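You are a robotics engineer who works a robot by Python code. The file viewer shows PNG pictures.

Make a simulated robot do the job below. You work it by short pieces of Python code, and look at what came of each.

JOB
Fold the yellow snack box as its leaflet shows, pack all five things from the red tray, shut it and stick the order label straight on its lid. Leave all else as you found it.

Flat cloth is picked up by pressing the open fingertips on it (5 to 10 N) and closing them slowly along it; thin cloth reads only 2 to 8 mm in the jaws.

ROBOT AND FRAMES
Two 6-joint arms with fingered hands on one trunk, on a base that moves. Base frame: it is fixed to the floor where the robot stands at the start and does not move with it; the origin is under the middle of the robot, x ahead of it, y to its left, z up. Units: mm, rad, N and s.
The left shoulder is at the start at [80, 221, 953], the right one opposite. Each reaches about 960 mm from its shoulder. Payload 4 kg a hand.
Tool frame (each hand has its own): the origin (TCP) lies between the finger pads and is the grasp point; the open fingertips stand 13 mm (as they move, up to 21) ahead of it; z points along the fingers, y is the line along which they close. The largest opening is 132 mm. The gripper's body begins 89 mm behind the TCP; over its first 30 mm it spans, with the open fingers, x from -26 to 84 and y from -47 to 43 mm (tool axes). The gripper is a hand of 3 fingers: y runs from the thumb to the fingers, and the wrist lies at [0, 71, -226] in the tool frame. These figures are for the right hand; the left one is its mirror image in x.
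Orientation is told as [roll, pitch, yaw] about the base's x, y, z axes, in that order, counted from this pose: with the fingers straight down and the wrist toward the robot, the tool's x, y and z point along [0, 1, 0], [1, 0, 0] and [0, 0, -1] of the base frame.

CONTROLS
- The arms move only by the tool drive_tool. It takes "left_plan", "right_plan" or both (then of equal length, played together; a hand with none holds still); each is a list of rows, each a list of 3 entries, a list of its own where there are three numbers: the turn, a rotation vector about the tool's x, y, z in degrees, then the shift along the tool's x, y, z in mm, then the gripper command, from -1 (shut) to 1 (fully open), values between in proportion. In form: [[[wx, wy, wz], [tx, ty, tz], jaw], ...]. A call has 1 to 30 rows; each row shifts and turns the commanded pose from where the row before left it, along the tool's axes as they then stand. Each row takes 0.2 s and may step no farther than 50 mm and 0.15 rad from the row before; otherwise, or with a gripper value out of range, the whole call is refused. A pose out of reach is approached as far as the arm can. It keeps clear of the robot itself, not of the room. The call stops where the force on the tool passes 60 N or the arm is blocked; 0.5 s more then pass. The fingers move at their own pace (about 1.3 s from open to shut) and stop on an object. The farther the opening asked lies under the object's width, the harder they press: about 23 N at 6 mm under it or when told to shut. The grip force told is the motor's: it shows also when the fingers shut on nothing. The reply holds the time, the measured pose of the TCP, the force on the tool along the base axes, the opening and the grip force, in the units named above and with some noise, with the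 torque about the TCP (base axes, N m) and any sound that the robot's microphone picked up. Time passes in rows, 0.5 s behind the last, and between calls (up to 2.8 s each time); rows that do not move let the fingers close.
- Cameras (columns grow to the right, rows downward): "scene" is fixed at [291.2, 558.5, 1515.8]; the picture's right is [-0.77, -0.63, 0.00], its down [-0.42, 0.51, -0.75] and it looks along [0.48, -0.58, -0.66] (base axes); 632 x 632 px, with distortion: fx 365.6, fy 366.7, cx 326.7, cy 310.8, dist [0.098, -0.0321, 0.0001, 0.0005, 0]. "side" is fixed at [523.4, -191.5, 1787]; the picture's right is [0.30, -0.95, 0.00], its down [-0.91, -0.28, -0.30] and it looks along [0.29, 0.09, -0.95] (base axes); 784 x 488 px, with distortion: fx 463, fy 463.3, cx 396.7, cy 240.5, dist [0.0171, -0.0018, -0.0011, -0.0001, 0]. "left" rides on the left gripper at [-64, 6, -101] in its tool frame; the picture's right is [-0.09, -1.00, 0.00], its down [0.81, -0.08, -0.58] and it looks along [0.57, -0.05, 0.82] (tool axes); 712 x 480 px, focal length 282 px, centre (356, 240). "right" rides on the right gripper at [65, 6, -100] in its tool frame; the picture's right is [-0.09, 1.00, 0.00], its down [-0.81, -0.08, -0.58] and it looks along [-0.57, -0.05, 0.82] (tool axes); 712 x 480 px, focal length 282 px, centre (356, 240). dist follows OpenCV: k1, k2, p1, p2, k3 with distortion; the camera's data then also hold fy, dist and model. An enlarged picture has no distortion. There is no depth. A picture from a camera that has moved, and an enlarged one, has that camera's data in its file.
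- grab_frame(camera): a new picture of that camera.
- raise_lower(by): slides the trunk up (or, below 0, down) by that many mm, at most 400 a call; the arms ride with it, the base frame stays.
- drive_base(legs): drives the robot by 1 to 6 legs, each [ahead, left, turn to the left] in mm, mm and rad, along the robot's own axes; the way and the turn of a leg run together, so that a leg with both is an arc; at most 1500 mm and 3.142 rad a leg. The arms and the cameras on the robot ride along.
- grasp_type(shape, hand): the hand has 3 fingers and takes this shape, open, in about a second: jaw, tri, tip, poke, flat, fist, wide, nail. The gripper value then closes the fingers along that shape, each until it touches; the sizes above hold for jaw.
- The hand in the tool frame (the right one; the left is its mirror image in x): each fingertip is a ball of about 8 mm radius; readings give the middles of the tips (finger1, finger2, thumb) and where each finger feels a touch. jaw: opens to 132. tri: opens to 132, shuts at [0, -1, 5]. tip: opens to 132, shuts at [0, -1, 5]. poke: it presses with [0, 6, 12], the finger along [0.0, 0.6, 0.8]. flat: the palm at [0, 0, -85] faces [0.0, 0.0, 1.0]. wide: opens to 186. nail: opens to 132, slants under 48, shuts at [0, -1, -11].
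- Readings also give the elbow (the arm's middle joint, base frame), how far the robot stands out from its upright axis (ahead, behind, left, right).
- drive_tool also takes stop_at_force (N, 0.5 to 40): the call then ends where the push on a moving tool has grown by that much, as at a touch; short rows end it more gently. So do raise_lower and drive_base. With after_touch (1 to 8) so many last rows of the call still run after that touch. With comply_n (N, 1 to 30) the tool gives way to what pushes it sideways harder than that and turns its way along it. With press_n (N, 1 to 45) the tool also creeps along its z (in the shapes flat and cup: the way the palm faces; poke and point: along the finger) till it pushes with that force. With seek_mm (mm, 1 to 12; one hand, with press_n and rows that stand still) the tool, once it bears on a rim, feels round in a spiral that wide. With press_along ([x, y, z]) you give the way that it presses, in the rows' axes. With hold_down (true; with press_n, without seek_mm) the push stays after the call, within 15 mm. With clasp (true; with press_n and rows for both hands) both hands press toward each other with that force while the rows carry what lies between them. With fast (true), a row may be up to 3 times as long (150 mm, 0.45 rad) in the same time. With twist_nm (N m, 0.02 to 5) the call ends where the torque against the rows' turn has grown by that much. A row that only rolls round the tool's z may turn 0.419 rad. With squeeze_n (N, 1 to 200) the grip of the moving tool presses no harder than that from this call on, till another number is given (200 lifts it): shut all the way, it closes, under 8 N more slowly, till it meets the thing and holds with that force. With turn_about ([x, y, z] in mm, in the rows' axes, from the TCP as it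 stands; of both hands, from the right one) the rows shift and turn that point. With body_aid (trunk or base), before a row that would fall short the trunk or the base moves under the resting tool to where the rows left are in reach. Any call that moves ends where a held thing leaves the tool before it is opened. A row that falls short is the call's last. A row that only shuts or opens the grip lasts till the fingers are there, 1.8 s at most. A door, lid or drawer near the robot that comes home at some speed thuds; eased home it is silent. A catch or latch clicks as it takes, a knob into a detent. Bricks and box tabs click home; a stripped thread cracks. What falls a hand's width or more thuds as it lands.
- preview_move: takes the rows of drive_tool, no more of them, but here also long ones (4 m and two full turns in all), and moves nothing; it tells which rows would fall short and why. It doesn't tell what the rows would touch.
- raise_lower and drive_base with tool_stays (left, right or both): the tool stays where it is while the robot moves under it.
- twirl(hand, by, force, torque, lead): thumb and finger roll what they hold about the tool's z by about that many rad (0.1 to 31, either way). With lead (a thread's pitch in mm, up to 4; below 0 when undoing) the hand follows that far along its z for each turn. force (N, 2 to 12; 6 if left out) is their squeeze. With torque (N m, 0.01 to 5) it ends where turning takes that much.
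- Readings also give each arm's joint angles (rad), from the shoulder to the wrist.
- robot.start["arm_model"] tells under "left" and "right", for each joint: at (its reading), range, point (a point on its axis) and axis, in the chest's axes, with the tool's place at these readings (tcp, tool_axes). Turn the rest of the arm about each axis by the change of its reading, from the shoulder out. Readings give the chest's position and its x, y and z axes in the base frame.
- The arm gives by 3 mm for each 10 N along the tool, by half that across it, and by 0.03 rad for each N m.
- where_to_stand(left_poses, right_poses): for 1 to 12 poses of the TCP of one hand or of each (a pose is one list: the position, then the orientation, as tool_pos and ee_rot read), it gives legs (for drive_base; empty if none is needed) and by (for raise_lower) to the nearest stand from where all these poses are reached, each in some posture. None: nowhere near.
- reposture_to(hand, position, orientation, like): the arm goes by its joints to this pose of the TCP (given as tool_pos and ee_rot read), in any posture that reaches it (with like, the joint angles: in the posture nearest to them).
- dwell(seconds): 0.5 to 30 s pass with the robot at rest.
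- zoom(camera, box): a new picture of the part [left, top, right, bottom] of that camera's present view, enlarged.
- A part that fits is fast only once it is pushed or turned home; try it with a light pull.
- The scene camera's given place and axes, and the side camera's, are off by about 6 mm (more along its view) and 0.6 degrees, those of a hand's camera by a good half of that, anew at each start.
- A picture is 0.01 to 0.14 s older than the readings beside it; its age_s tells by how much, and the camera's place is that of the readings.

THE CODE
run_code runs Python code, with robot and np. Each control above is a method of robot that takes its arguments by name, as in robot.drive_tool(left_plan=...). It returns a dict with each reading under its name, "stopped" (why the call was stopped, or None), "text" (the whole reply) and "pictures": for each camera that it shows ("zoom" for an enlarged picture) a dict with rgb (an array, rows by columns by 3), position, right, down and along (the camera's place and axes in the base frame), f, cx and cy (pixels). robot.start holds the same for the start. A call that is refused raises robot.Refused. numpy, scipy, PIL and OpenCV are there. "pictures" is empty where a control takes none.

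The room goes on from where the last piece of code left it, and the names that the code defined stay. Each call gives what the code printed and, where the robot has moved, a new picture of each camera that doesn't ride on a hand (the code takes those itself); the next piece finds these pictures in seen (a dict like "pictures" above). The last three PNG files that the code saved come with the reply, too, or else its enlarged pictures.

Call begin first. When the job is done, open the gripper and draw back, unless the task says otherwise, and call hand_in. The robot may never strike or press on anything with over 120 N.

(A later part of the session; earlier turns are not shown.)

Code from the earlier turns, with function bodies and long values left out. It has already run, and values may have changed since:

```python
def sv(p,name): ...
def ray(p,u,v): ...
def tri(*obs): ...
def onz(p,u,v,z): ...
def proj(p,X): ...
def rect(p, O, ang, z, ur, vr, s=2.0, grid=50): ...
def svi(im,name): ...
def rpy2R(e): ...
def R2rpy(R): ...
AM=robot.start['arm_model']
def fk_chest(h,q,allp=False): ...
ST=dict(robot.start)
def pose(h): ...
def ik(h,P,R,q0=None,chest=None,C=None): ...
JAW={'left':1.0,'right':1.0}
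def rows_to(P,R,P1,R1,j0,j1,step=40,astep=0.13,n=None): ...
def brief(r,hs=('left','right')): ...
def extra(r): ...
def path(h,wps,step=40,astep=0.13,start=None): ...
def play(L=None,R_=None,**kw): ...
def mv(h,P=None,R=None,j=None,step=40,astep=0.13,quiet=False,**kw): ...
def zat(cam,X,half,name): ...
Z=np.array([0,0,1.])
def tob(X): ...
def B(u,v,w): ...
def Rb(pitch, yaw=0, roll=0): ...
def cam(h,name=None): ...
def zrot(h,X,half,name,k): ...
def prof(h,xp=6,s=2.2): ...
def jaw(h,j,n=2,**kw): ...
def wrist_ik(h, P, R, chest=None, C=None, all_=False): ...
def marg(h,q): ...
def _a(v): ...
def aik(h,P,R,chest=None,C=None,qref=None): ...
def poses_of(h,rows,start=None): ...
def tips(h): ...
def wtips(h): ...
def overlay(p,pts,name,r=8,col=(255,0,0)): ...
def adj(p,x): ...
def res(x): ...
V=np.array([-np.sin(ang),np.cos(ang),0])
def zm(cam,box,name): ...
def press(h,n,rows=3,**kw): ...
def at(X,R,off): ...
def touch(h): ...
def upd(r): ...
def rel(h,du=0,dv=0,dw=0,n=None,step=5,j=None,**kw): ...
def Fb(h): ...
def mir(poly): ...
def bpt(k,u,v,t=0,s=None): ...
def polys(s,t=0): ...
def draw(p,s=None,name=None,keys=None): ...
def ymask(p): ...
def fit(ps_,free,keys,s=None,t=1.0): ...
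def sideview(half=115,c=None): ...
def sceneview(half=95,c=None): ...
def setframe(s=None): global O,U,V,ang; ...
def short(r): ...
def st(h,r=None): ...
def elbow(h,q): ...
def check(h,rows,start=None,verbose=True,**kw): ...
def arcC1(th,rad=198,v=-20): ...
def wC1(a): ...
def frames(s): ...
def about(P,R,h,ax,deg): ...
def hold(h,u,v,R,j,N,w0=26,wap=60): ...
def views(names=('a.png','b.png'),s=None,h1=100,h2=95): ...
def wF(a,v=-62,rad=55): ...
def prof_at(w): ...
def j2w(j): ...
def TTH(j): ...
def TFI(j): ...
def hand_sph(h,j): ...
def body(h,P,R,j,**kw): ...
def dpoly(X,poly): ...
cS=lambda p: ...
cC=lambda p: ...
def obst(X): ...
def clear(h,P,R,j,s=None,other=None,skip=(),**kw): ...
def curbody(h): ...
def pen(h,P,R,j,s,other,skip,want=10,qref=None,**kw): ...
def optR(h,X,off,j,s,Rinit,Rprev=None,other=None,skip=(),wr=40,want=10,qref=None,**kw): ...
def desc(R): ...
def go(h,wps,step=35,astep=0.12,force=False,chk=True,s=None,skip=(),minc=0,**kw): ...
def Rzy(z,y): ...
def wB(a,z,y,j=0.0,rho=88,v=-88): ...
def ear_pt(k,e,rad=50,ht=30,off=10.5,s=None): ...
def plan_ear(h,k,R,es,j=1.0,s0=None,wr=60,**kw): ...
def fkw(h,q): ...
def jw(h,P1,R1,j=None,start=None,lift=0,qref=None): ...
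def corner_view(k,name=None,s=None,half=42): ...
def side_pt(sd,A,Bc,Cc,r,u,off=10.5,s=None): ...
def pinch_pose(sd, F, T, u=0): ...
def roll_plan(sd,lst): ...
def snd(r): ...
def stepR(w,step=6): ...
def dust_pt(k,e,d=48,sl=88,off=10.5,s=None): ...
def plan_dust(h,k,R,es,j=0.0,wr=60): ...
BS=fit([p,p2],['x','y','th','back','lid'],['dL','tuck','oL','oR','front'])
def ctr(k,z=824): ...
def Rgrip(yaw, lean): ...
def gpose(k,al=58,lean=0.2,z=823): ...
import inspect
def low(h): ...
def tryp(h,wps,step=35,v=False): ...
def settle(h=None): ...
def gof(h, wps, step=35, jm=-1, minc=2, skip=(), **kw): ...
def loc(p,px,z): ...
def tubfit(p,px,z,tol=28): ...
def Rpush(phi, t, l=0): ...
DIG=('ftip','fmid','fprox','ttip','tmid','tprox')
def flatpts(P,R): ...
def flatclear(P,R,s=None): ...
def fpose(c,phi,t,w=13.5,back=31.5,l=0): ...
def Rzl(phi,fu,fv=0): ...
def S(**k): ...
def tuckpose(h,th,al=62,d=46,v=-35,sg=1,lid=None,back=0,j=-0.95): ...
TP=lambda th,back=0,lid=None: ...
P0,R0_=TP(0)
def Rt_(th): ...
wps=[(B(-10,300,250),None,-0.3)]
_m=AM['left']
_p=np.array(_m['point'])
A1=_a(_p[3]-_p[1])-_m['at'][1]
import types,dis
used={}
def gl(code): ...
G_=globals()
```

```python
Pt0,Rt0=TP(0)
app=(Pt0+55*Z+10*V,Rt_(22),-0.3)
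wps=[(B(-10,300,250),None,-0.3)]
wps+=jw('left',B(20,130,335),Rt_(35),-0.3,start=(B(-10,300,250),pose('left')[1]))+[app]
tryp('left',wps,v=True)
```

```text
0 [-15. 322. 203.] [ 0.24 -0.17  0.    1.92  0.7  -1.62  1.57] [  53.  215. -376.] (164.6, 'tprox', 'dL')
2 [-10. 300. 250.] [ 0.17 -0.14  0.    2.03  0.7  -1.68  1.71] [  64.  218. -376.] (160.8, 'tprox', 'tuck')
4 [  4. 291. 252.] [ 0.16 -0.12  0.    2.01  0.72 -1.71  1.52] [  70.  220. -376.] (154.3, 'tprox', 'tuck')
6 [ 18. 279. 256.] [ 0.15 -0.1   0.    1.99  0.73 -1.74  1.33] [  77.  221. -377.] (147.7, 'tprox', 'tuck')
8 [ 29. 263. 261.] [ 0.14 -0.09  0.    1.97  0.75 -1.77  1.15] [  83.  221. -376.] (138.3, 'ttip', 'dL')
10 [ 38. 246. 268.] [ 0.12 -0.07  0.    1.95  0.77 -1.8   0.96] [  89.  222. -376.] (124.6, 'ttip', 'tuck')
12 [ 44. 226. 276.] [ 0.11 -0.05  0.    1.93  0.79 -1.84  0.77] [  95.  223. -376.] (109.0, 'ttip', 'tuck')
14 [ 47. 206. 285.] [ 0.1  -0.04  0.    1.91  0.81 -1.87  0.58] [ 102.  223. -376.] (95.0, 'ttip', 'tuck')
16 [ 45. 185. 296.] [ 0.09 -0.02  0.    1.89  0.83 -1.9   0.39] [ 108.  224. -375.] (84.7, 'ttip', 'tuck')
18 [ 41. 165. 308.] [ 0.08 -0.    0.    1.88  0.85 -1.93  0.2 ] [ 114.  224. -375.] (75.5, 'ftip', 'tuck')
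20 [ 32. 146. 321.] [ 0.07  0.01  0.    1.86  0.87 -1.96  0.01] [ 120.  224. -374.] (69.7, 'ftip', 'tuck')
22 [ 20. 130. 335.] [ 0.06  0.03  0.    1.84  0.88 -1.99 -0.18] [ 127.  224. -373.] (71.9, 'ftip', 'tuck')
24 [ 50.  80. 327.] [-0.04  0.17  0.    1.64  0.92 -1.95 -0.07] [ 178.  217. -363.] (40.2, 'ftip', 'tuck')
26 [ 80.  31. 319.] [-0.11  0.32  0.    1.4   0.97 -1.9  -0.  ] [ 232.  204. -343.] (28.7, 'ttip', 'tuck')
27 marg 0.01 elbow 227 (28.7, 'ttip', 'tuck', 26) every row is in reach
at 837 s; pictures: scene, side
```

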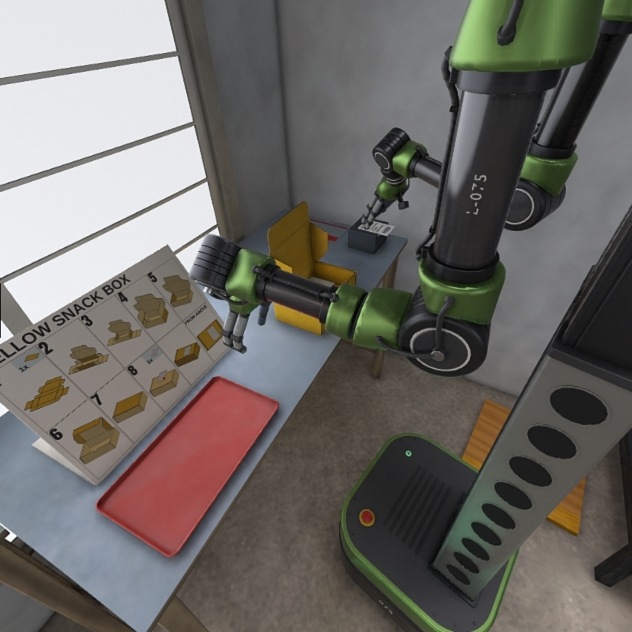

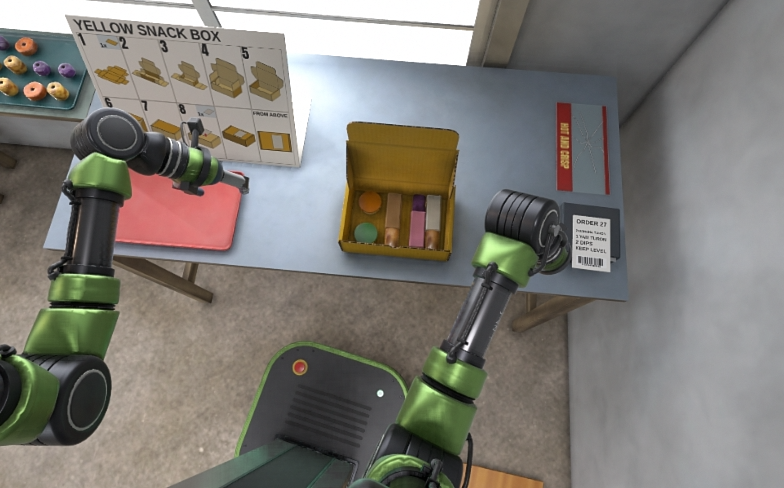

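```python
wps=[(B(-10,300,250),None,-0.3)]
wps+=jw('left',B(20,130,328),Rt_(45),-0.3,start=(B(-10,300,250),pose('left')[1]))+[app]
r=go('left',wps);settle('left')
r=go('left',[(Pt0+35*Z+5*V,Rt_(14)),(Pt0+20*Z+3*V,Rt_(8)),(Pt0,Rt_(3))],step=10);settle('left')
print(low('left'),tob(Pt0))
p=cam('left','l.png');p1,p2=views(('a.png','b.png'))
```

```text
l tcp [ 79.5  28.9 319.2] w 46.3 F [-1.2  0.3  0.4] touch [] 
   margin 0.11 ((28.7, 'ttip', 'tuck'), 28, 29)
l tcp [ 79.9  29.9 319.1] w 46.3 F [ 0.6 -0.3  0.4] touch [] 
l tcp [ 78.6  21.4 264.3] w 46.3 F [-0.1  0.6  0.5] touch [] 
   margin 0.08 ((15.0, 'palm', 'tuck'), 7, 8)
l tcp [ 78.3  21.4 264.4] w 46.3 F [-0.5 -0.2 -0.2] touch [] 
[[109.4, 10.3, 273.0], [109.7, 23.0, 252.0], [45.9, 17.7, 261.1]] [ 80.22  20.9  263.65]
at 847 s; pictures: scene, side, l.png, a.png, b.png
```

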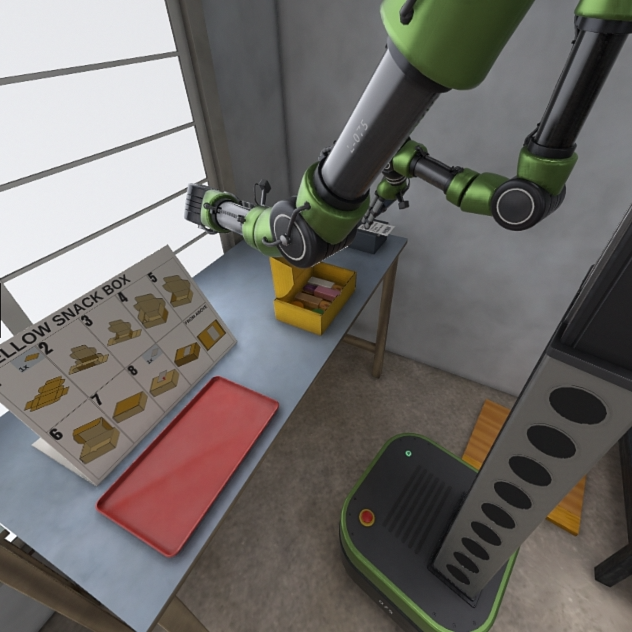

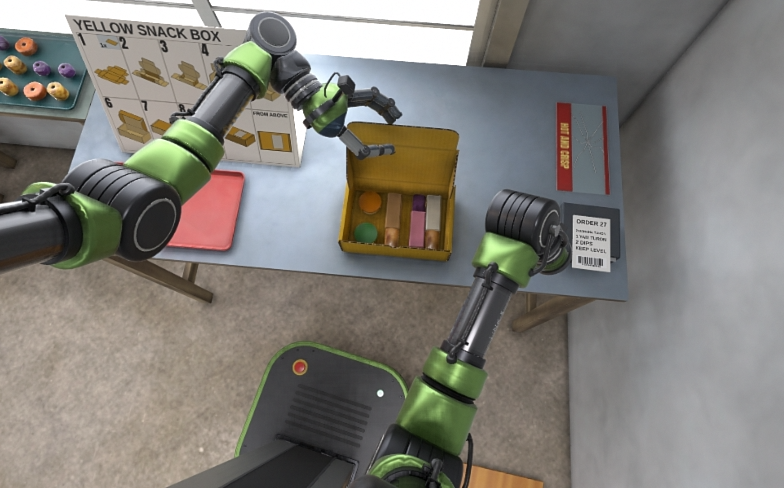

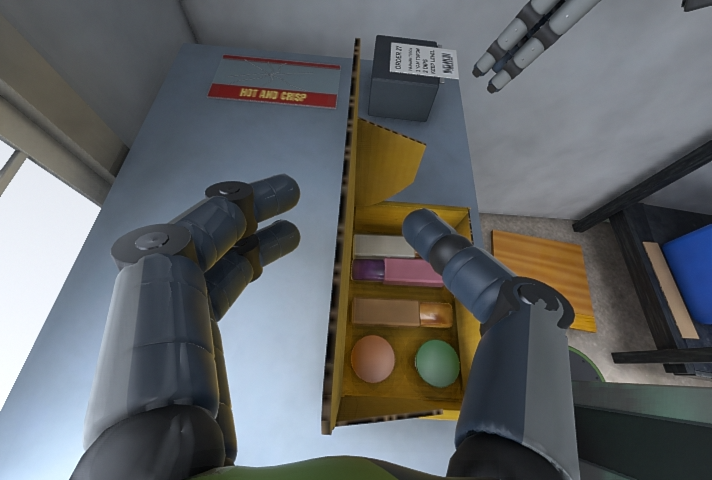

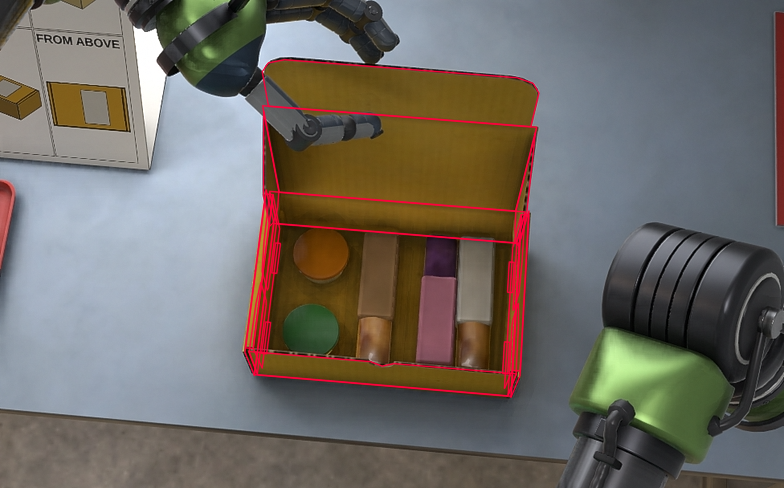

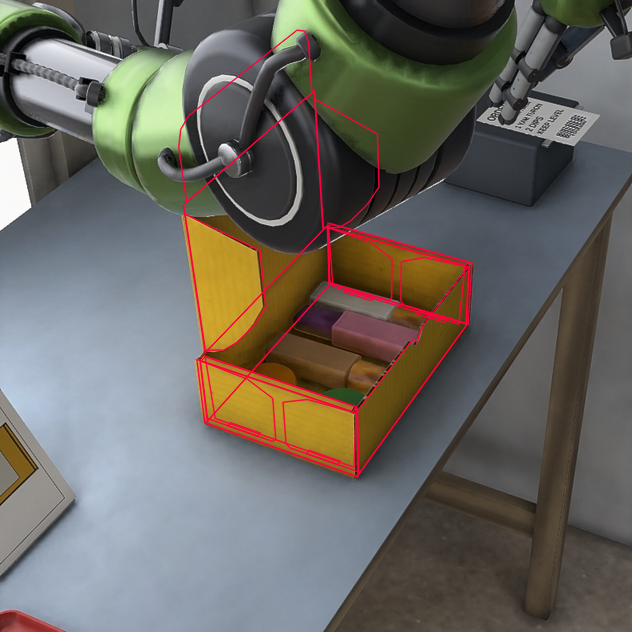

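```python
r=rel('left',du=1.5,n=1,j=-0.7,squeeze_n=200);r=jaw('left',-1,4);st('left',r)
settle('left')
def turn_tuck(th0,th1,n):
    # relative rows, taken from the nominal poses so that reading noise does not add up
    rows=[];P,R=TP(th0)
    for th in np.linspace(th0,th1,n+1)[1:]:
        P1,R1=TP(th);rows+=rows_to(P,R,P1,R1,-1,-1,50,0.14);P,R=P1,R1
    r=play(rows,None);st('left',r);return r
r=turn_tuck(2,30,7)
settle('left');print(ST['left_wrist_torque'])
p1,p2=views(None);s=fit([p1],['lid','tuck'],['tuck','lid'],s0=S(tuck=30)) if 's0' in inspect.signature(fit).parameters else None
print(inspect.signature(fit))
draw(p1,S(tuck=30),'a.png');p=cam('left','l.png')
```

```text
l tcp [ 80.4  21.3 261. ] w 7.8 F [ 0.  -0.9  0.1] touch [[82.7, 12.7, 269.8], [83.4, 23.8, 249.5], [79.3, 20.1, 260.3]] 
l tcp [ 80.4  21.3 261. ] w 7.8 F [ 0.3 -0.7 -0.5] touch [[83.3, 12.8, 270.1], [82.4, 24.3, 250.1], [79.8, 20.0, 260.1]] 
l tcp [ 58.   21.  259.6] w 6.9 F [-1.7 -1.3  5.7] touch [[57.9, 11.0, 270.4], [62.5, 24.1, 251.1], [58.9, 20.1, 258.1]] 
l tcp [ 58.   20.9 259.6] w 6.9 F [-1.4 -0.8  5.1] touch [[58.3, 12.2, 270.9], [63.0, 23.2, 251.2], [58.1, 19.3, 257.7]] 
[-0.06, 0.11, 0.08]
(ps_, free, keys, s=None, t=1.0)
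at 853 s; pictures: scene, side, a.png, l.png
```

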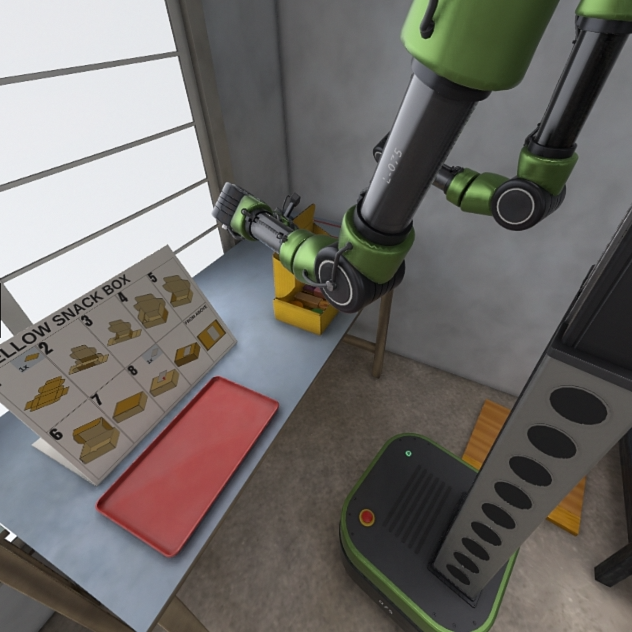

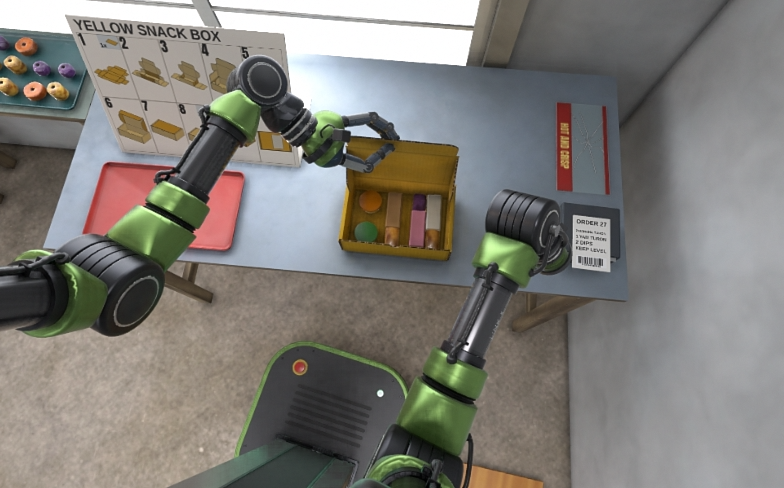

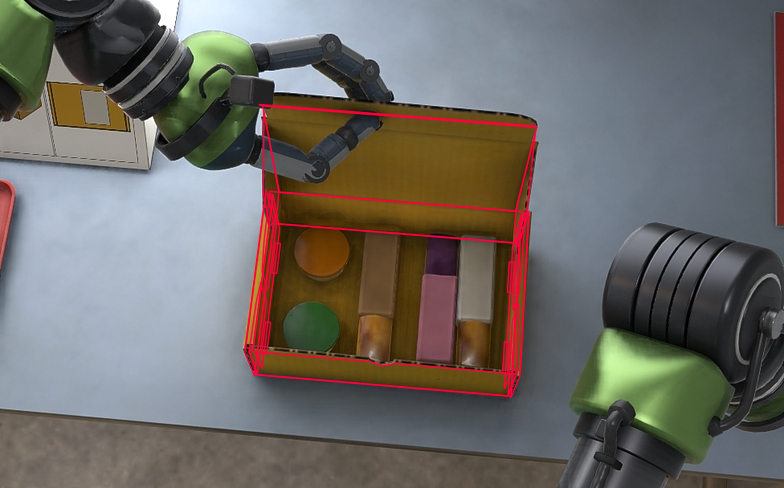

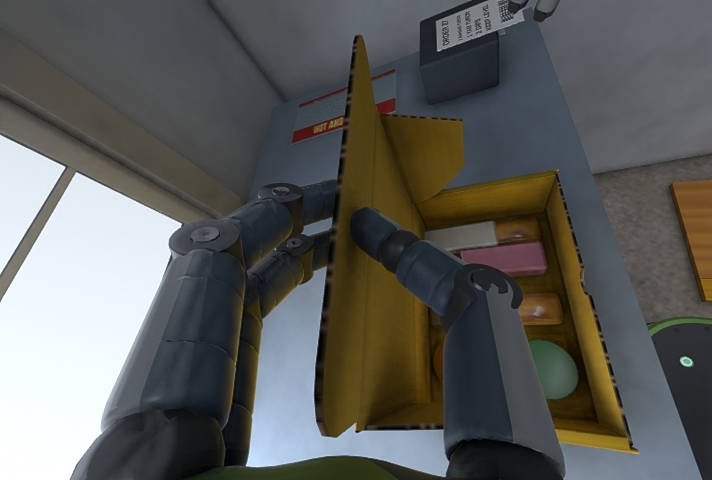

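```python
s=fit([p1,p2],['x','y','lid','tuck'],['tuck','oL','oR','front','dR'],s=S(lid=4,tuck=14))
draw(p1,s,'a.png',['tuck','lid','dR','dL','front','oR','oL']);draw(p,s,'l.png',['tuck','lid','dR','front'])
Rk,t=frames(s)['tuck'];print([ ((x-t)@Rk).round(1) for x in wtips('left')])
```

```text
{'x': 856.2, 'y': -87.5, 'lid': 4.9, 'tuck': 5.9} inl 0.62
[array([344.9,  10.8,  -9.8]), array([323.1,  24.1, -11.2]), array([330.4,  18.5,   4.5])]
at 853 s; pictures: a.png, l.png
```

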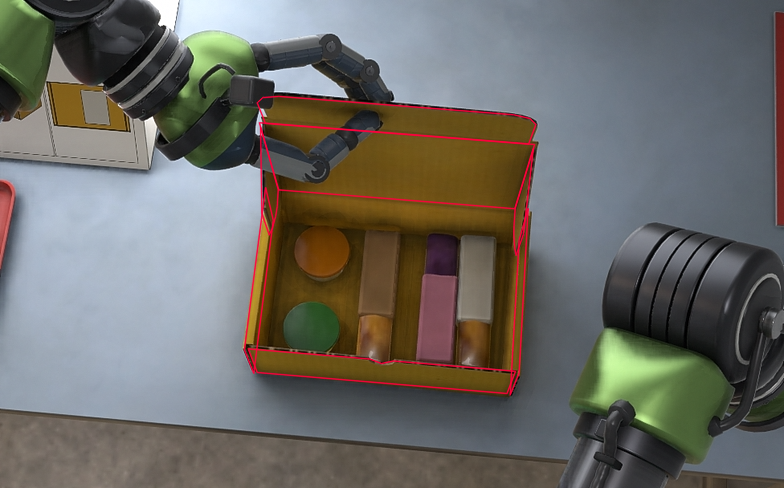

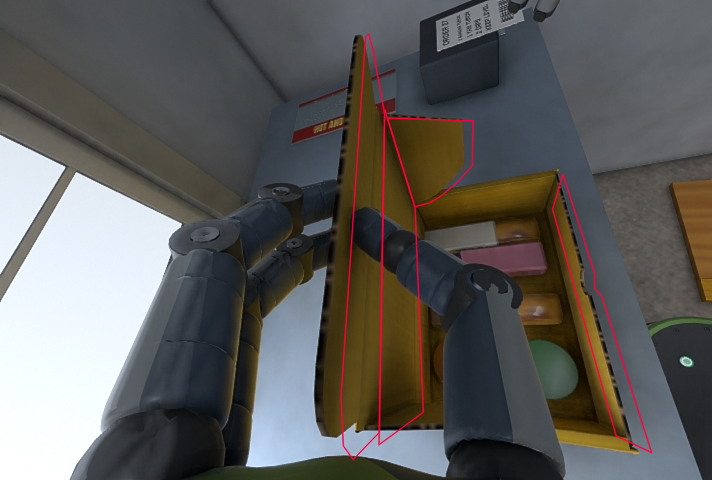

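```python
r=turn_tuck(30,40,3)
r=turn_tuck(40,50,3)
settle('left');print(ST['left_wrist_torque'])
p1,p2=views(None)
best=[fit([p1,p2],['x','y','lid','tuck'],['tuck','oL','oR','front','dR'],s=S(lid=l,tuck=t)) for l,t in((2,40),(6,25))]
draw(p1,best[0],'a.png',['tuck','lid','dR','dL','front','oR','oL']);p=cam('left','l.png');sv(p2,'b.png')
```

```text
l tcp [ 50.   21.1 257.2] w 6.8 F [-2.1  1.   9.3] touch [[49.0, 11.7, 267.6], [55.5, 24.7, 250.1], [51.6, 20.5, 254.2]] 
l tcp [ 45.1  22.2 251.9] w 6.8 F [-3.   1.   9.9] touch [[42.2, 12.5, 263.1], [53.2, 25.8, 246.6], [46.1, 21.0, 250.4]] 
l tcp [ 44.9  22.2 251.8] w 6.8 F [-1.7  0.5 10.1] touch [[41.5, 11.7, 261.9], [52.7, 25.8, 246.1], [46.4, 21.4, 250.8]] 
[-0.11, 0.03, 0.04]
{'x': 857.3, 'y': -88.0, 'lid': 3.6, 'tuck': 29.6} inl 0.57
{'x': 857.3, 'y': -87.8, 'lid': 4.2, 'tuck': 27.9} inl 0.56
at 855 s; pictures: scene, side, a.png, l.png, b.png
```

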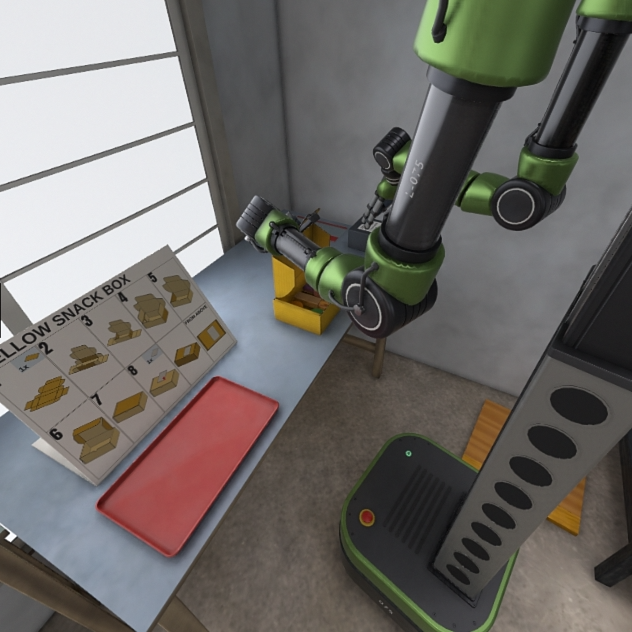

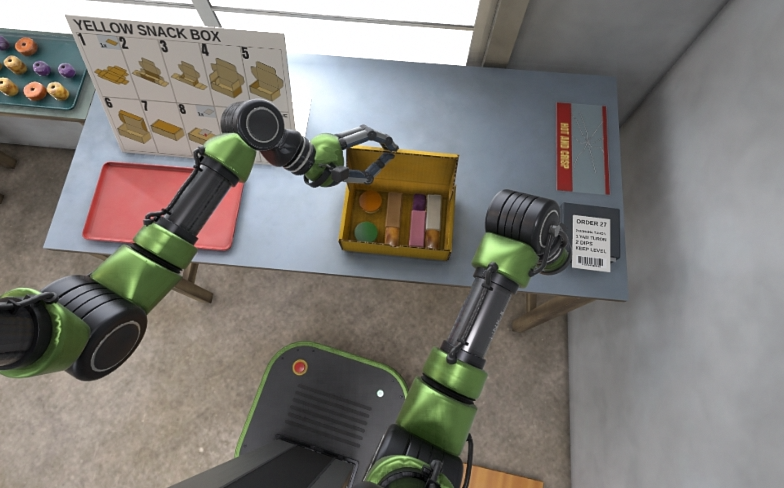

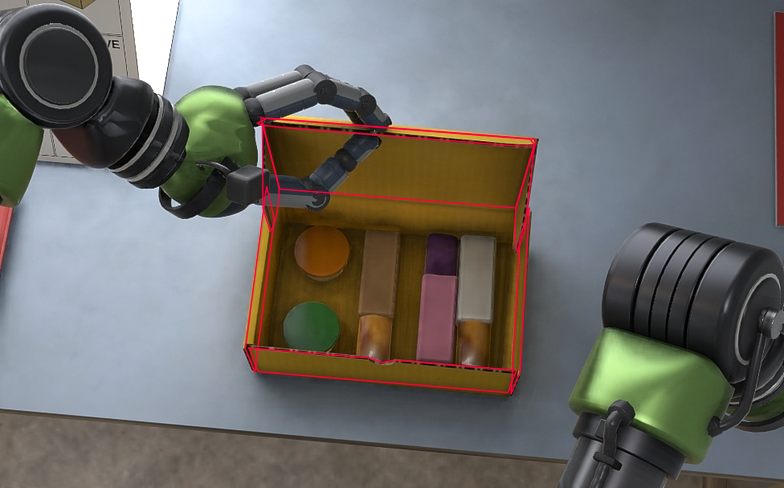

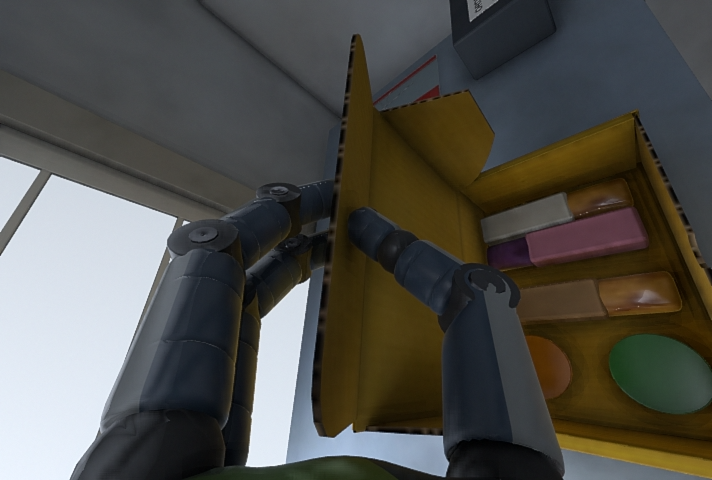

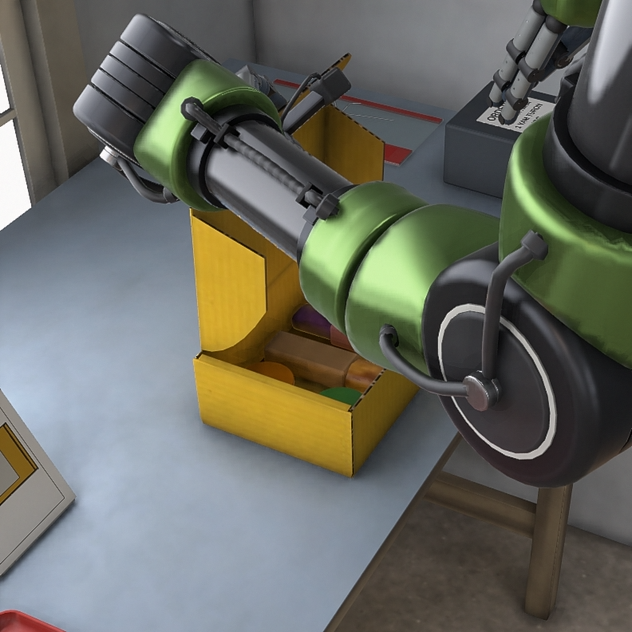

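```python
r=turn_tuck(50,65,4)
r=turn_tuck(65,80,4)
settle('left');print(ST['left_wrist_torque'])
p1,p2=views(None)
best=[fit([p1,p2],['x','y','lid','tuck'],['tuck','oL','oR','front','dR'],s=S(lid=l,tuck=t,x=857,y=-88)) for l,t in((1,72),(4,60))]
draw(p1,best[0],'a.png',['tuck','lid','dR','dL','front','oR','oL']);p=cam('left','l.png');draw(p2,best[0],'b.png',['tuck','lid','dR','dL','front','oR','oL'])
print(clear('left',*pose('left'),-0.9,best[0])[:6])
```

```text
l tcp [ 36.5  21.7 240.7] w 6.5 F [-1.7 -1.8  7.1] touch [[31.3, 13.1, 249.2], [47.8, 24.3, 237.6], [38.3, 20.0, 239.3]] 
l tcp [ 32.5  21.8 228.7] w 6.1 F [-1.3 -1.8  5.2] touch [[25.0, 13.2, 234.3], [44.1, 24.2, 228.7], [34.4, 21.3, 228.2]] 
l tcp [ 32.4  21.8 228.6] w 6.1 F [-2.  -1.9  4.8] touch [[24.4, 13.5, 234.8], [43.5, 24.2, 228.6], [34.1, 20.4, 229.0]] 
[-0.06, 0.0, 0.01]
{'x': 858.2, 'y': -88.4, 'lid': 1.8, 'tuck': 69.8} inl 0.62
{'x': 858.2, 'y': -88.5, 'lid': 1.8, 'tuck': 69.7} inl 0.62
[(0.2, 'ftip', 'tuck'), (1.6, 'ttip', 'tuck'), (11.3, 'tmid', 'tuck'), (11.7, 'palm', 'tuck'), (17.3, 'tprox', 'dL'), (17.5, 'fmid', 'tuck')]
at 858 s; pictures: scene, side, a.png, l.png, b.png
```

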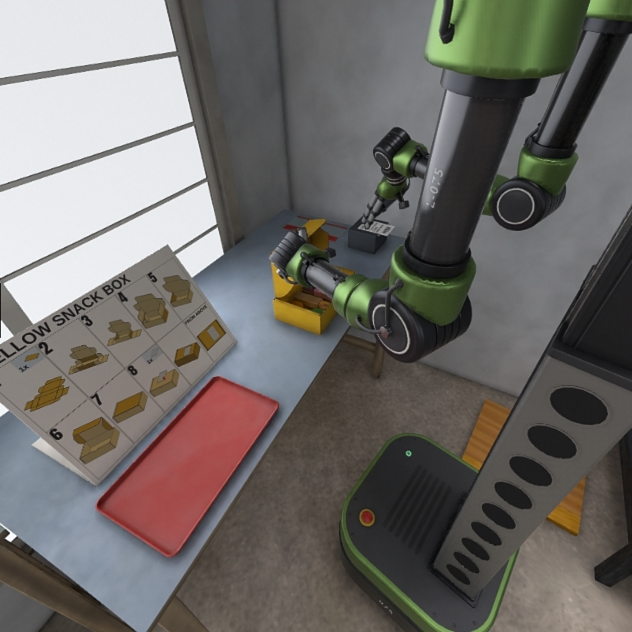

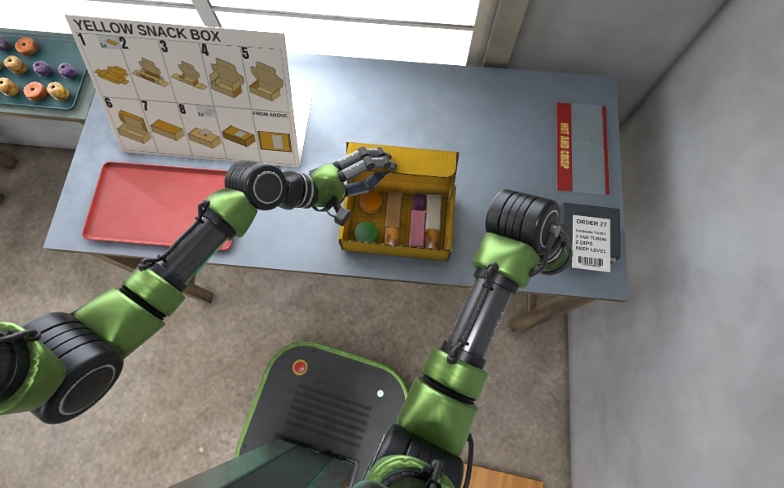

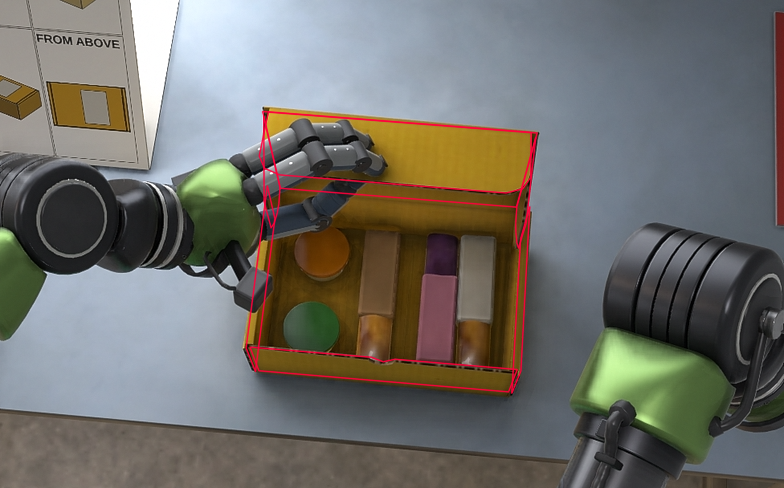

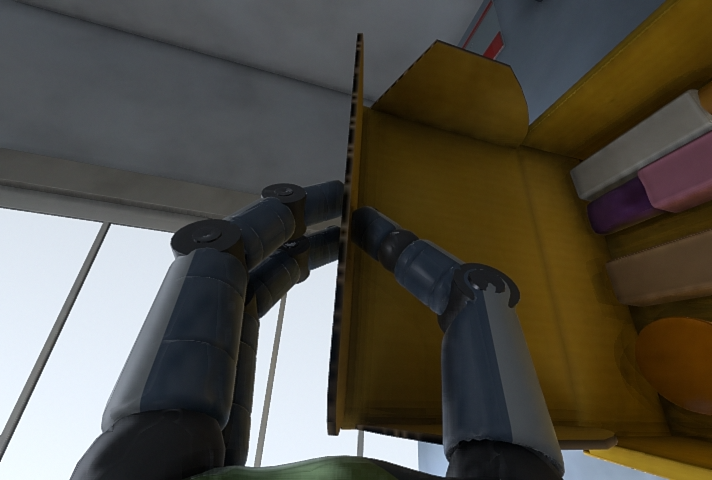

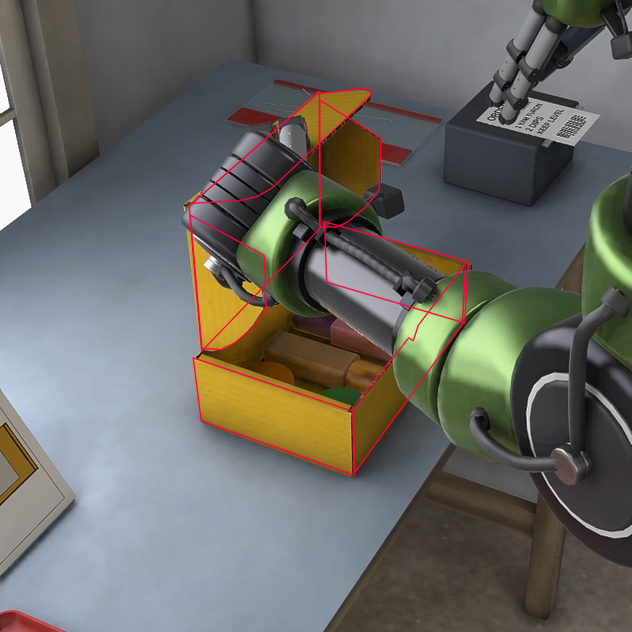

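```python
r=turn_tuck(80,103,6)
print(ST['left_wrist_torque'])
p1,p2=views(None)
s=fit([p1,p2],['x','y','lid','tuck'],['tuck','oL','oR','front','dR'],s=S(lid=1,tuck=96,x=858,y=-88.4))
draw(p1,s,'a.png',['tuck','lid','dR','dL','front','oR','oL']);p=cam('left','l.png');draw(p2,s,'b.png',['tuck','lid','dR','dL','front','oR','oL'])
print(clear('left',*pose('left'),-0.9,s)[:6])
```

```text
l tcp [ 34.5  20.5 206.7] w 6.2 F [-0.7 -0.3  3.9] touch [[25.4, 11.4, 207.4], [44.9, 23.4, 210.8], [36.6, 19.8, 207.3]] 
[-0.05, 0.02, 0.0]
{'x': 855.8, 'y': -88.8, 'lid': 0.2, 'tuck': 97.5} inl 0.65
[(-2.2, 'ftip', 'tuck'), (1.3, 'tprox', 'dL'), (3.2, 'palm', 'dL'), (4.7, 'ttip', 'tuck'), (10.3, 'palm', 'tuck'), (14.2, 'tmid', 'tuck')]
at 860 s; pictures: scene, side, a.png, l.png, b.png
```

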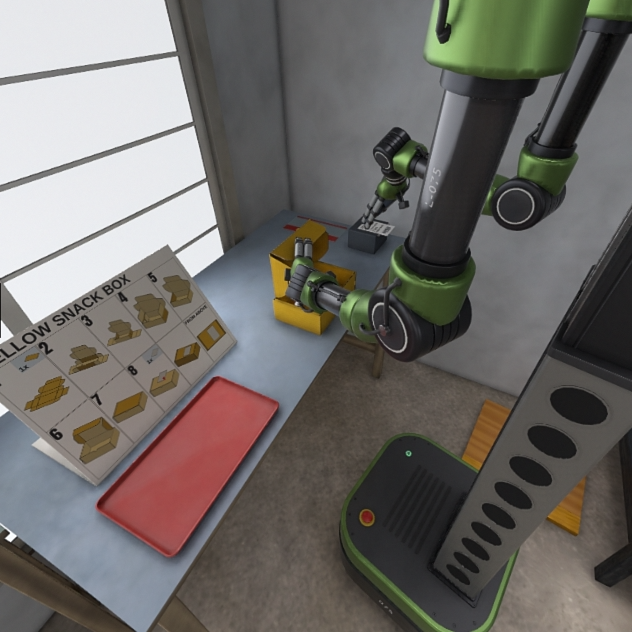

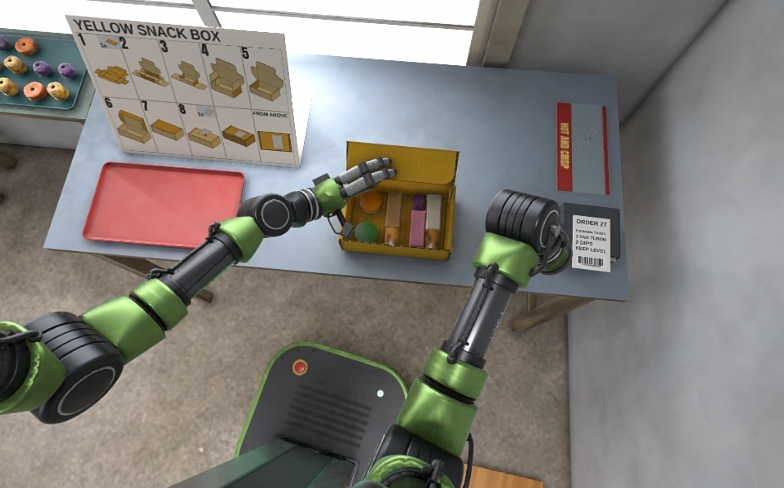

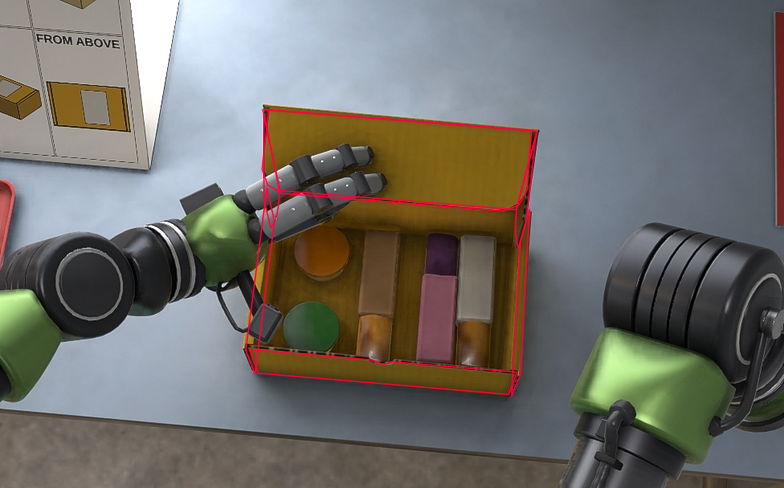

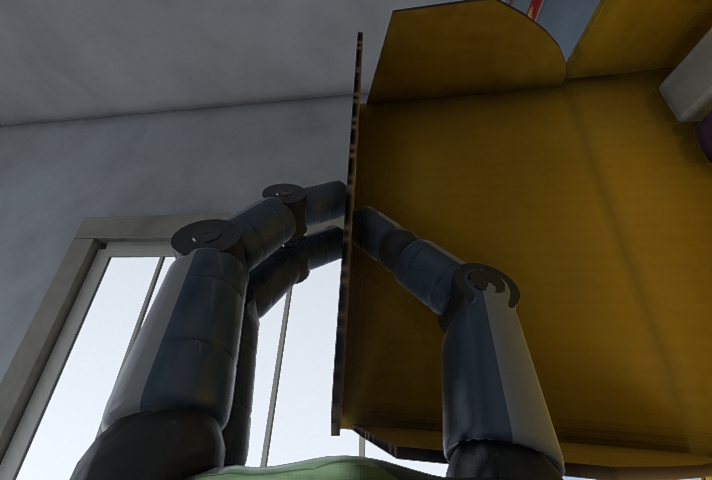

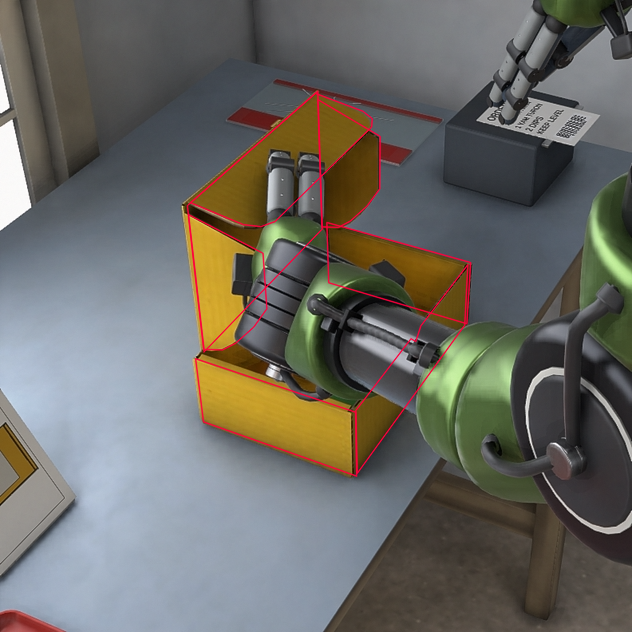

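```python
r=turn_tuck(103,68,7);print(ST['left_wrist_torque'])
r=jaw('left',-0.6,3);st('left',r)
Pn,Rn=pose('left');td=frames(S(tuck=68))['tuck'][0][:,0]
r=go('left',[(Pn+45*td,Rn,-0.6),(Pn+80*td+60*V,Rn),(B(-70,200,270),Rn)],step=20,s=S(tuck=66),force=True)
p1,p2=views(None)
s=fit([p1,p2],['x','y','th','lid','tuck'],['tuck','oL','oR','front','dR','dL'],s=S(lid=0,tuck=66,x=856,y=-88.4))
s=fit([p1,p2],['x','y','th','lid','tuck','dL','dR'],['tuck','oL','oR','front','dR','dL'],s=s)
K_=['tuck','lid','dR','dL','front','oR','oL']
draw(p1,s,'a.png',K_);draw(p2,s,'b.png',K_)
```

```text
l tcp [ 38.3  22.6 233.7] w 5.3 F [-0.1 -1.9  1.3] touch [[30.8, 13.4, 238.8], [49.2, 25.3, 231.6], [39.5, 21.0, 232.2]] 
[-0.04, 0.01, -0.01]
l tcp [ 37.9  23.  233.9] w 26.4 F [-1.2  0.3  0. ] touch [] 
l tcp [-74.  200.  271.9] w 26.4 F [-0.2 -0.8 -0.7] touch [] 
   margin 0.52 ((10.2, 'ftip', 'tuck'), 0, 14)
{'x': 855.6, 'y': -87.7, 'th': 12.1, 'lid': -0.9, 'tuck': 63.5} inl 0.71
{'x': 855.5, 'y': -87.6, 'th': 12.3, 'lid': -0.3, 'tuck': 61.3, 'dL': 108.4, 'dR': 92.6} inl 0.69
at 867 s; pictures: scene, side, a.png, b.png
```

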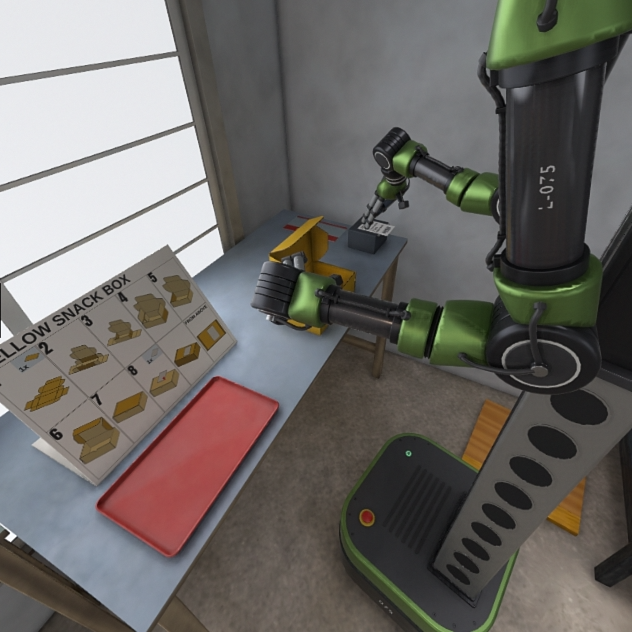

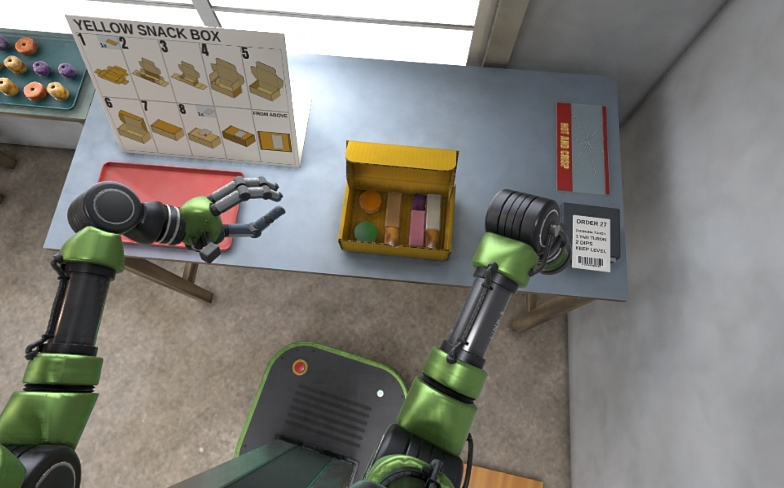

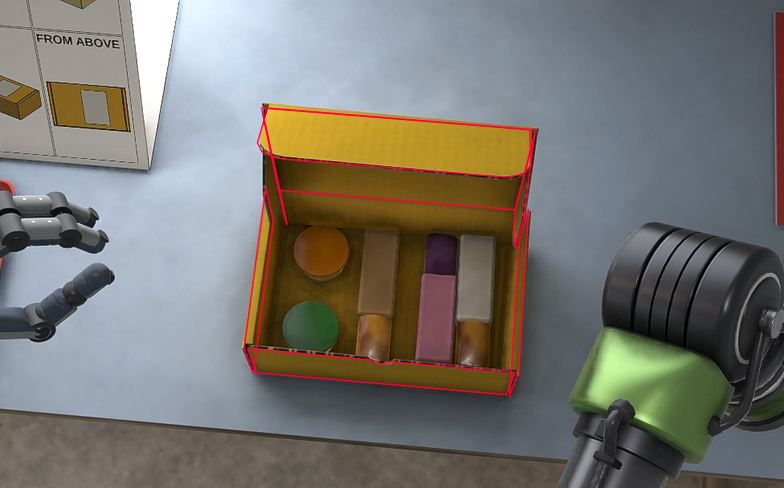

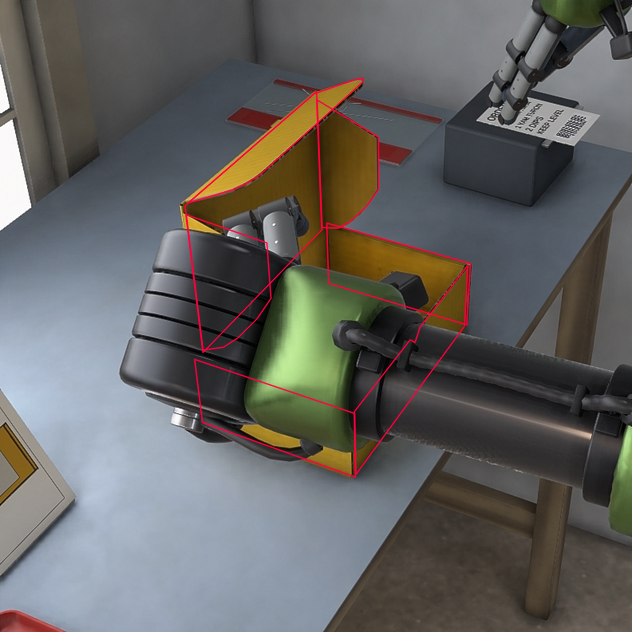

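```python
BS.update(x=855.6,y=-87.7,th=12.2,lid=-1.0,tuck=62.5,dL=95,dR=92);setframe()
pc=np.radians(30);Rc_=Rzy([0,-np.cos(pc),-np.sin(pc)],[1,0,0])
for v,w in((100,42),(150,70),(210,130)):
    P=B(0,v,w);q=aik('left',P,Rc_);print(v,w,q.round(2),round(marg('left',q),2),elbow('left',q).round(0),[c for c in clear('left',P,Rc_,1) if c[1] not in DIG][:3])
wps=jw('left',B(-10,230,150),Rc_,-0.6)
tryp('left',wps)
r=go('left',wps)
r=upd(robot.grasp_type(shape='wide',hand='left'));JAW['left']=1.0;print(ST['left_width'],ST['left_fingertips'])
for j in (0.85,0.7,0.6):
    jaw('left',j,3);print(j,ST['left_width'],ST['left_fingertips'])
jaw('left',1,3);p=cam('left','l.png')
```

```text
Traceback (most recent call last):
  File "code173", line 4, in <module>
    P=B(0,v,w);q=aik('left',P,Rc_);print(v,w,q.round(2),round(marg('left',q),2),elbow('left',q).round(0),[c for c in clear('left',P,Rc_,1) if c[1] not in DIG][:3])
                                             ^^^^^^^
AttributeError: 'NoneType' object has no attribute 'round'
at 867 s; pictures: none, as the robot has not moved
```

```python
ch=np.array(ST['chest position'])
for dz in (0,-55,-100):
  for pcd in (30,40,50):
    pc=np.radians(pcd);Rc_=Rzy([0,-np.cos(pc),-np.sin(pc)],[1,0,0]);out=[]
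    for v,w in((100,42),(150,80),(210,130)):
        P=B(0,v,w);q=aik('left',P,Rc_,chest=ch+[0,0,dz]);out.append(None if q is None else (q[[1,3,5]].round(2).tolist(),round(marg('left',q),2)))
    print(dz,pcd,out)
```

```text
0 30 [None, None, ([0.32, 0.76, -2.01], 0.0)]
0 40 [None, ([0.41, 0.57, -1.76], 0.25), ([0.25, 0.98, -2.03], -0.02)]
0 50 [None, ([0.33, 0.79, -1.8], 0.21), ([0.22, 1.11, -2.05], -0.04)]
-55 30 [None, ([0.31, 0.79, -1.93], 0.07), ([0.22, 1.09, -2.16], -0.16)]
-55 40 [([0.38, 0.66, -1.75], 0.26), ([0.26, 0.99, -1.95], 0.05), ([0.19, 1.24, -2.17], -0.17)]
-55 50 [([0.34, 0.83, -1.78], 0.23), ([0.24, 1.1, -1.97], 0.04), ([0.17, 1.34, -2.19], -0.18)]
-100 30 [([0.32, 0.8, -1.87], 0.14), ([0.23, 1.06, -2.05], -0.04), ([0.18, 1.28, -2.26], -0.25)]
-100 40 [([0.28, 0.98, -1.88], 0.12), ([0.2, 1.2, -2.06], -0.05), ([0.16, 1.4, -2.27], -0.26)]
-100 50 [([0.27, 1.08, -1.91], 0.1), ([0.2, 1.29, -2.08], -0.07), ([0.16, 1.49, -2.29], -0.28)]
at 867 s; pictures: none, as the robot has not moved
```

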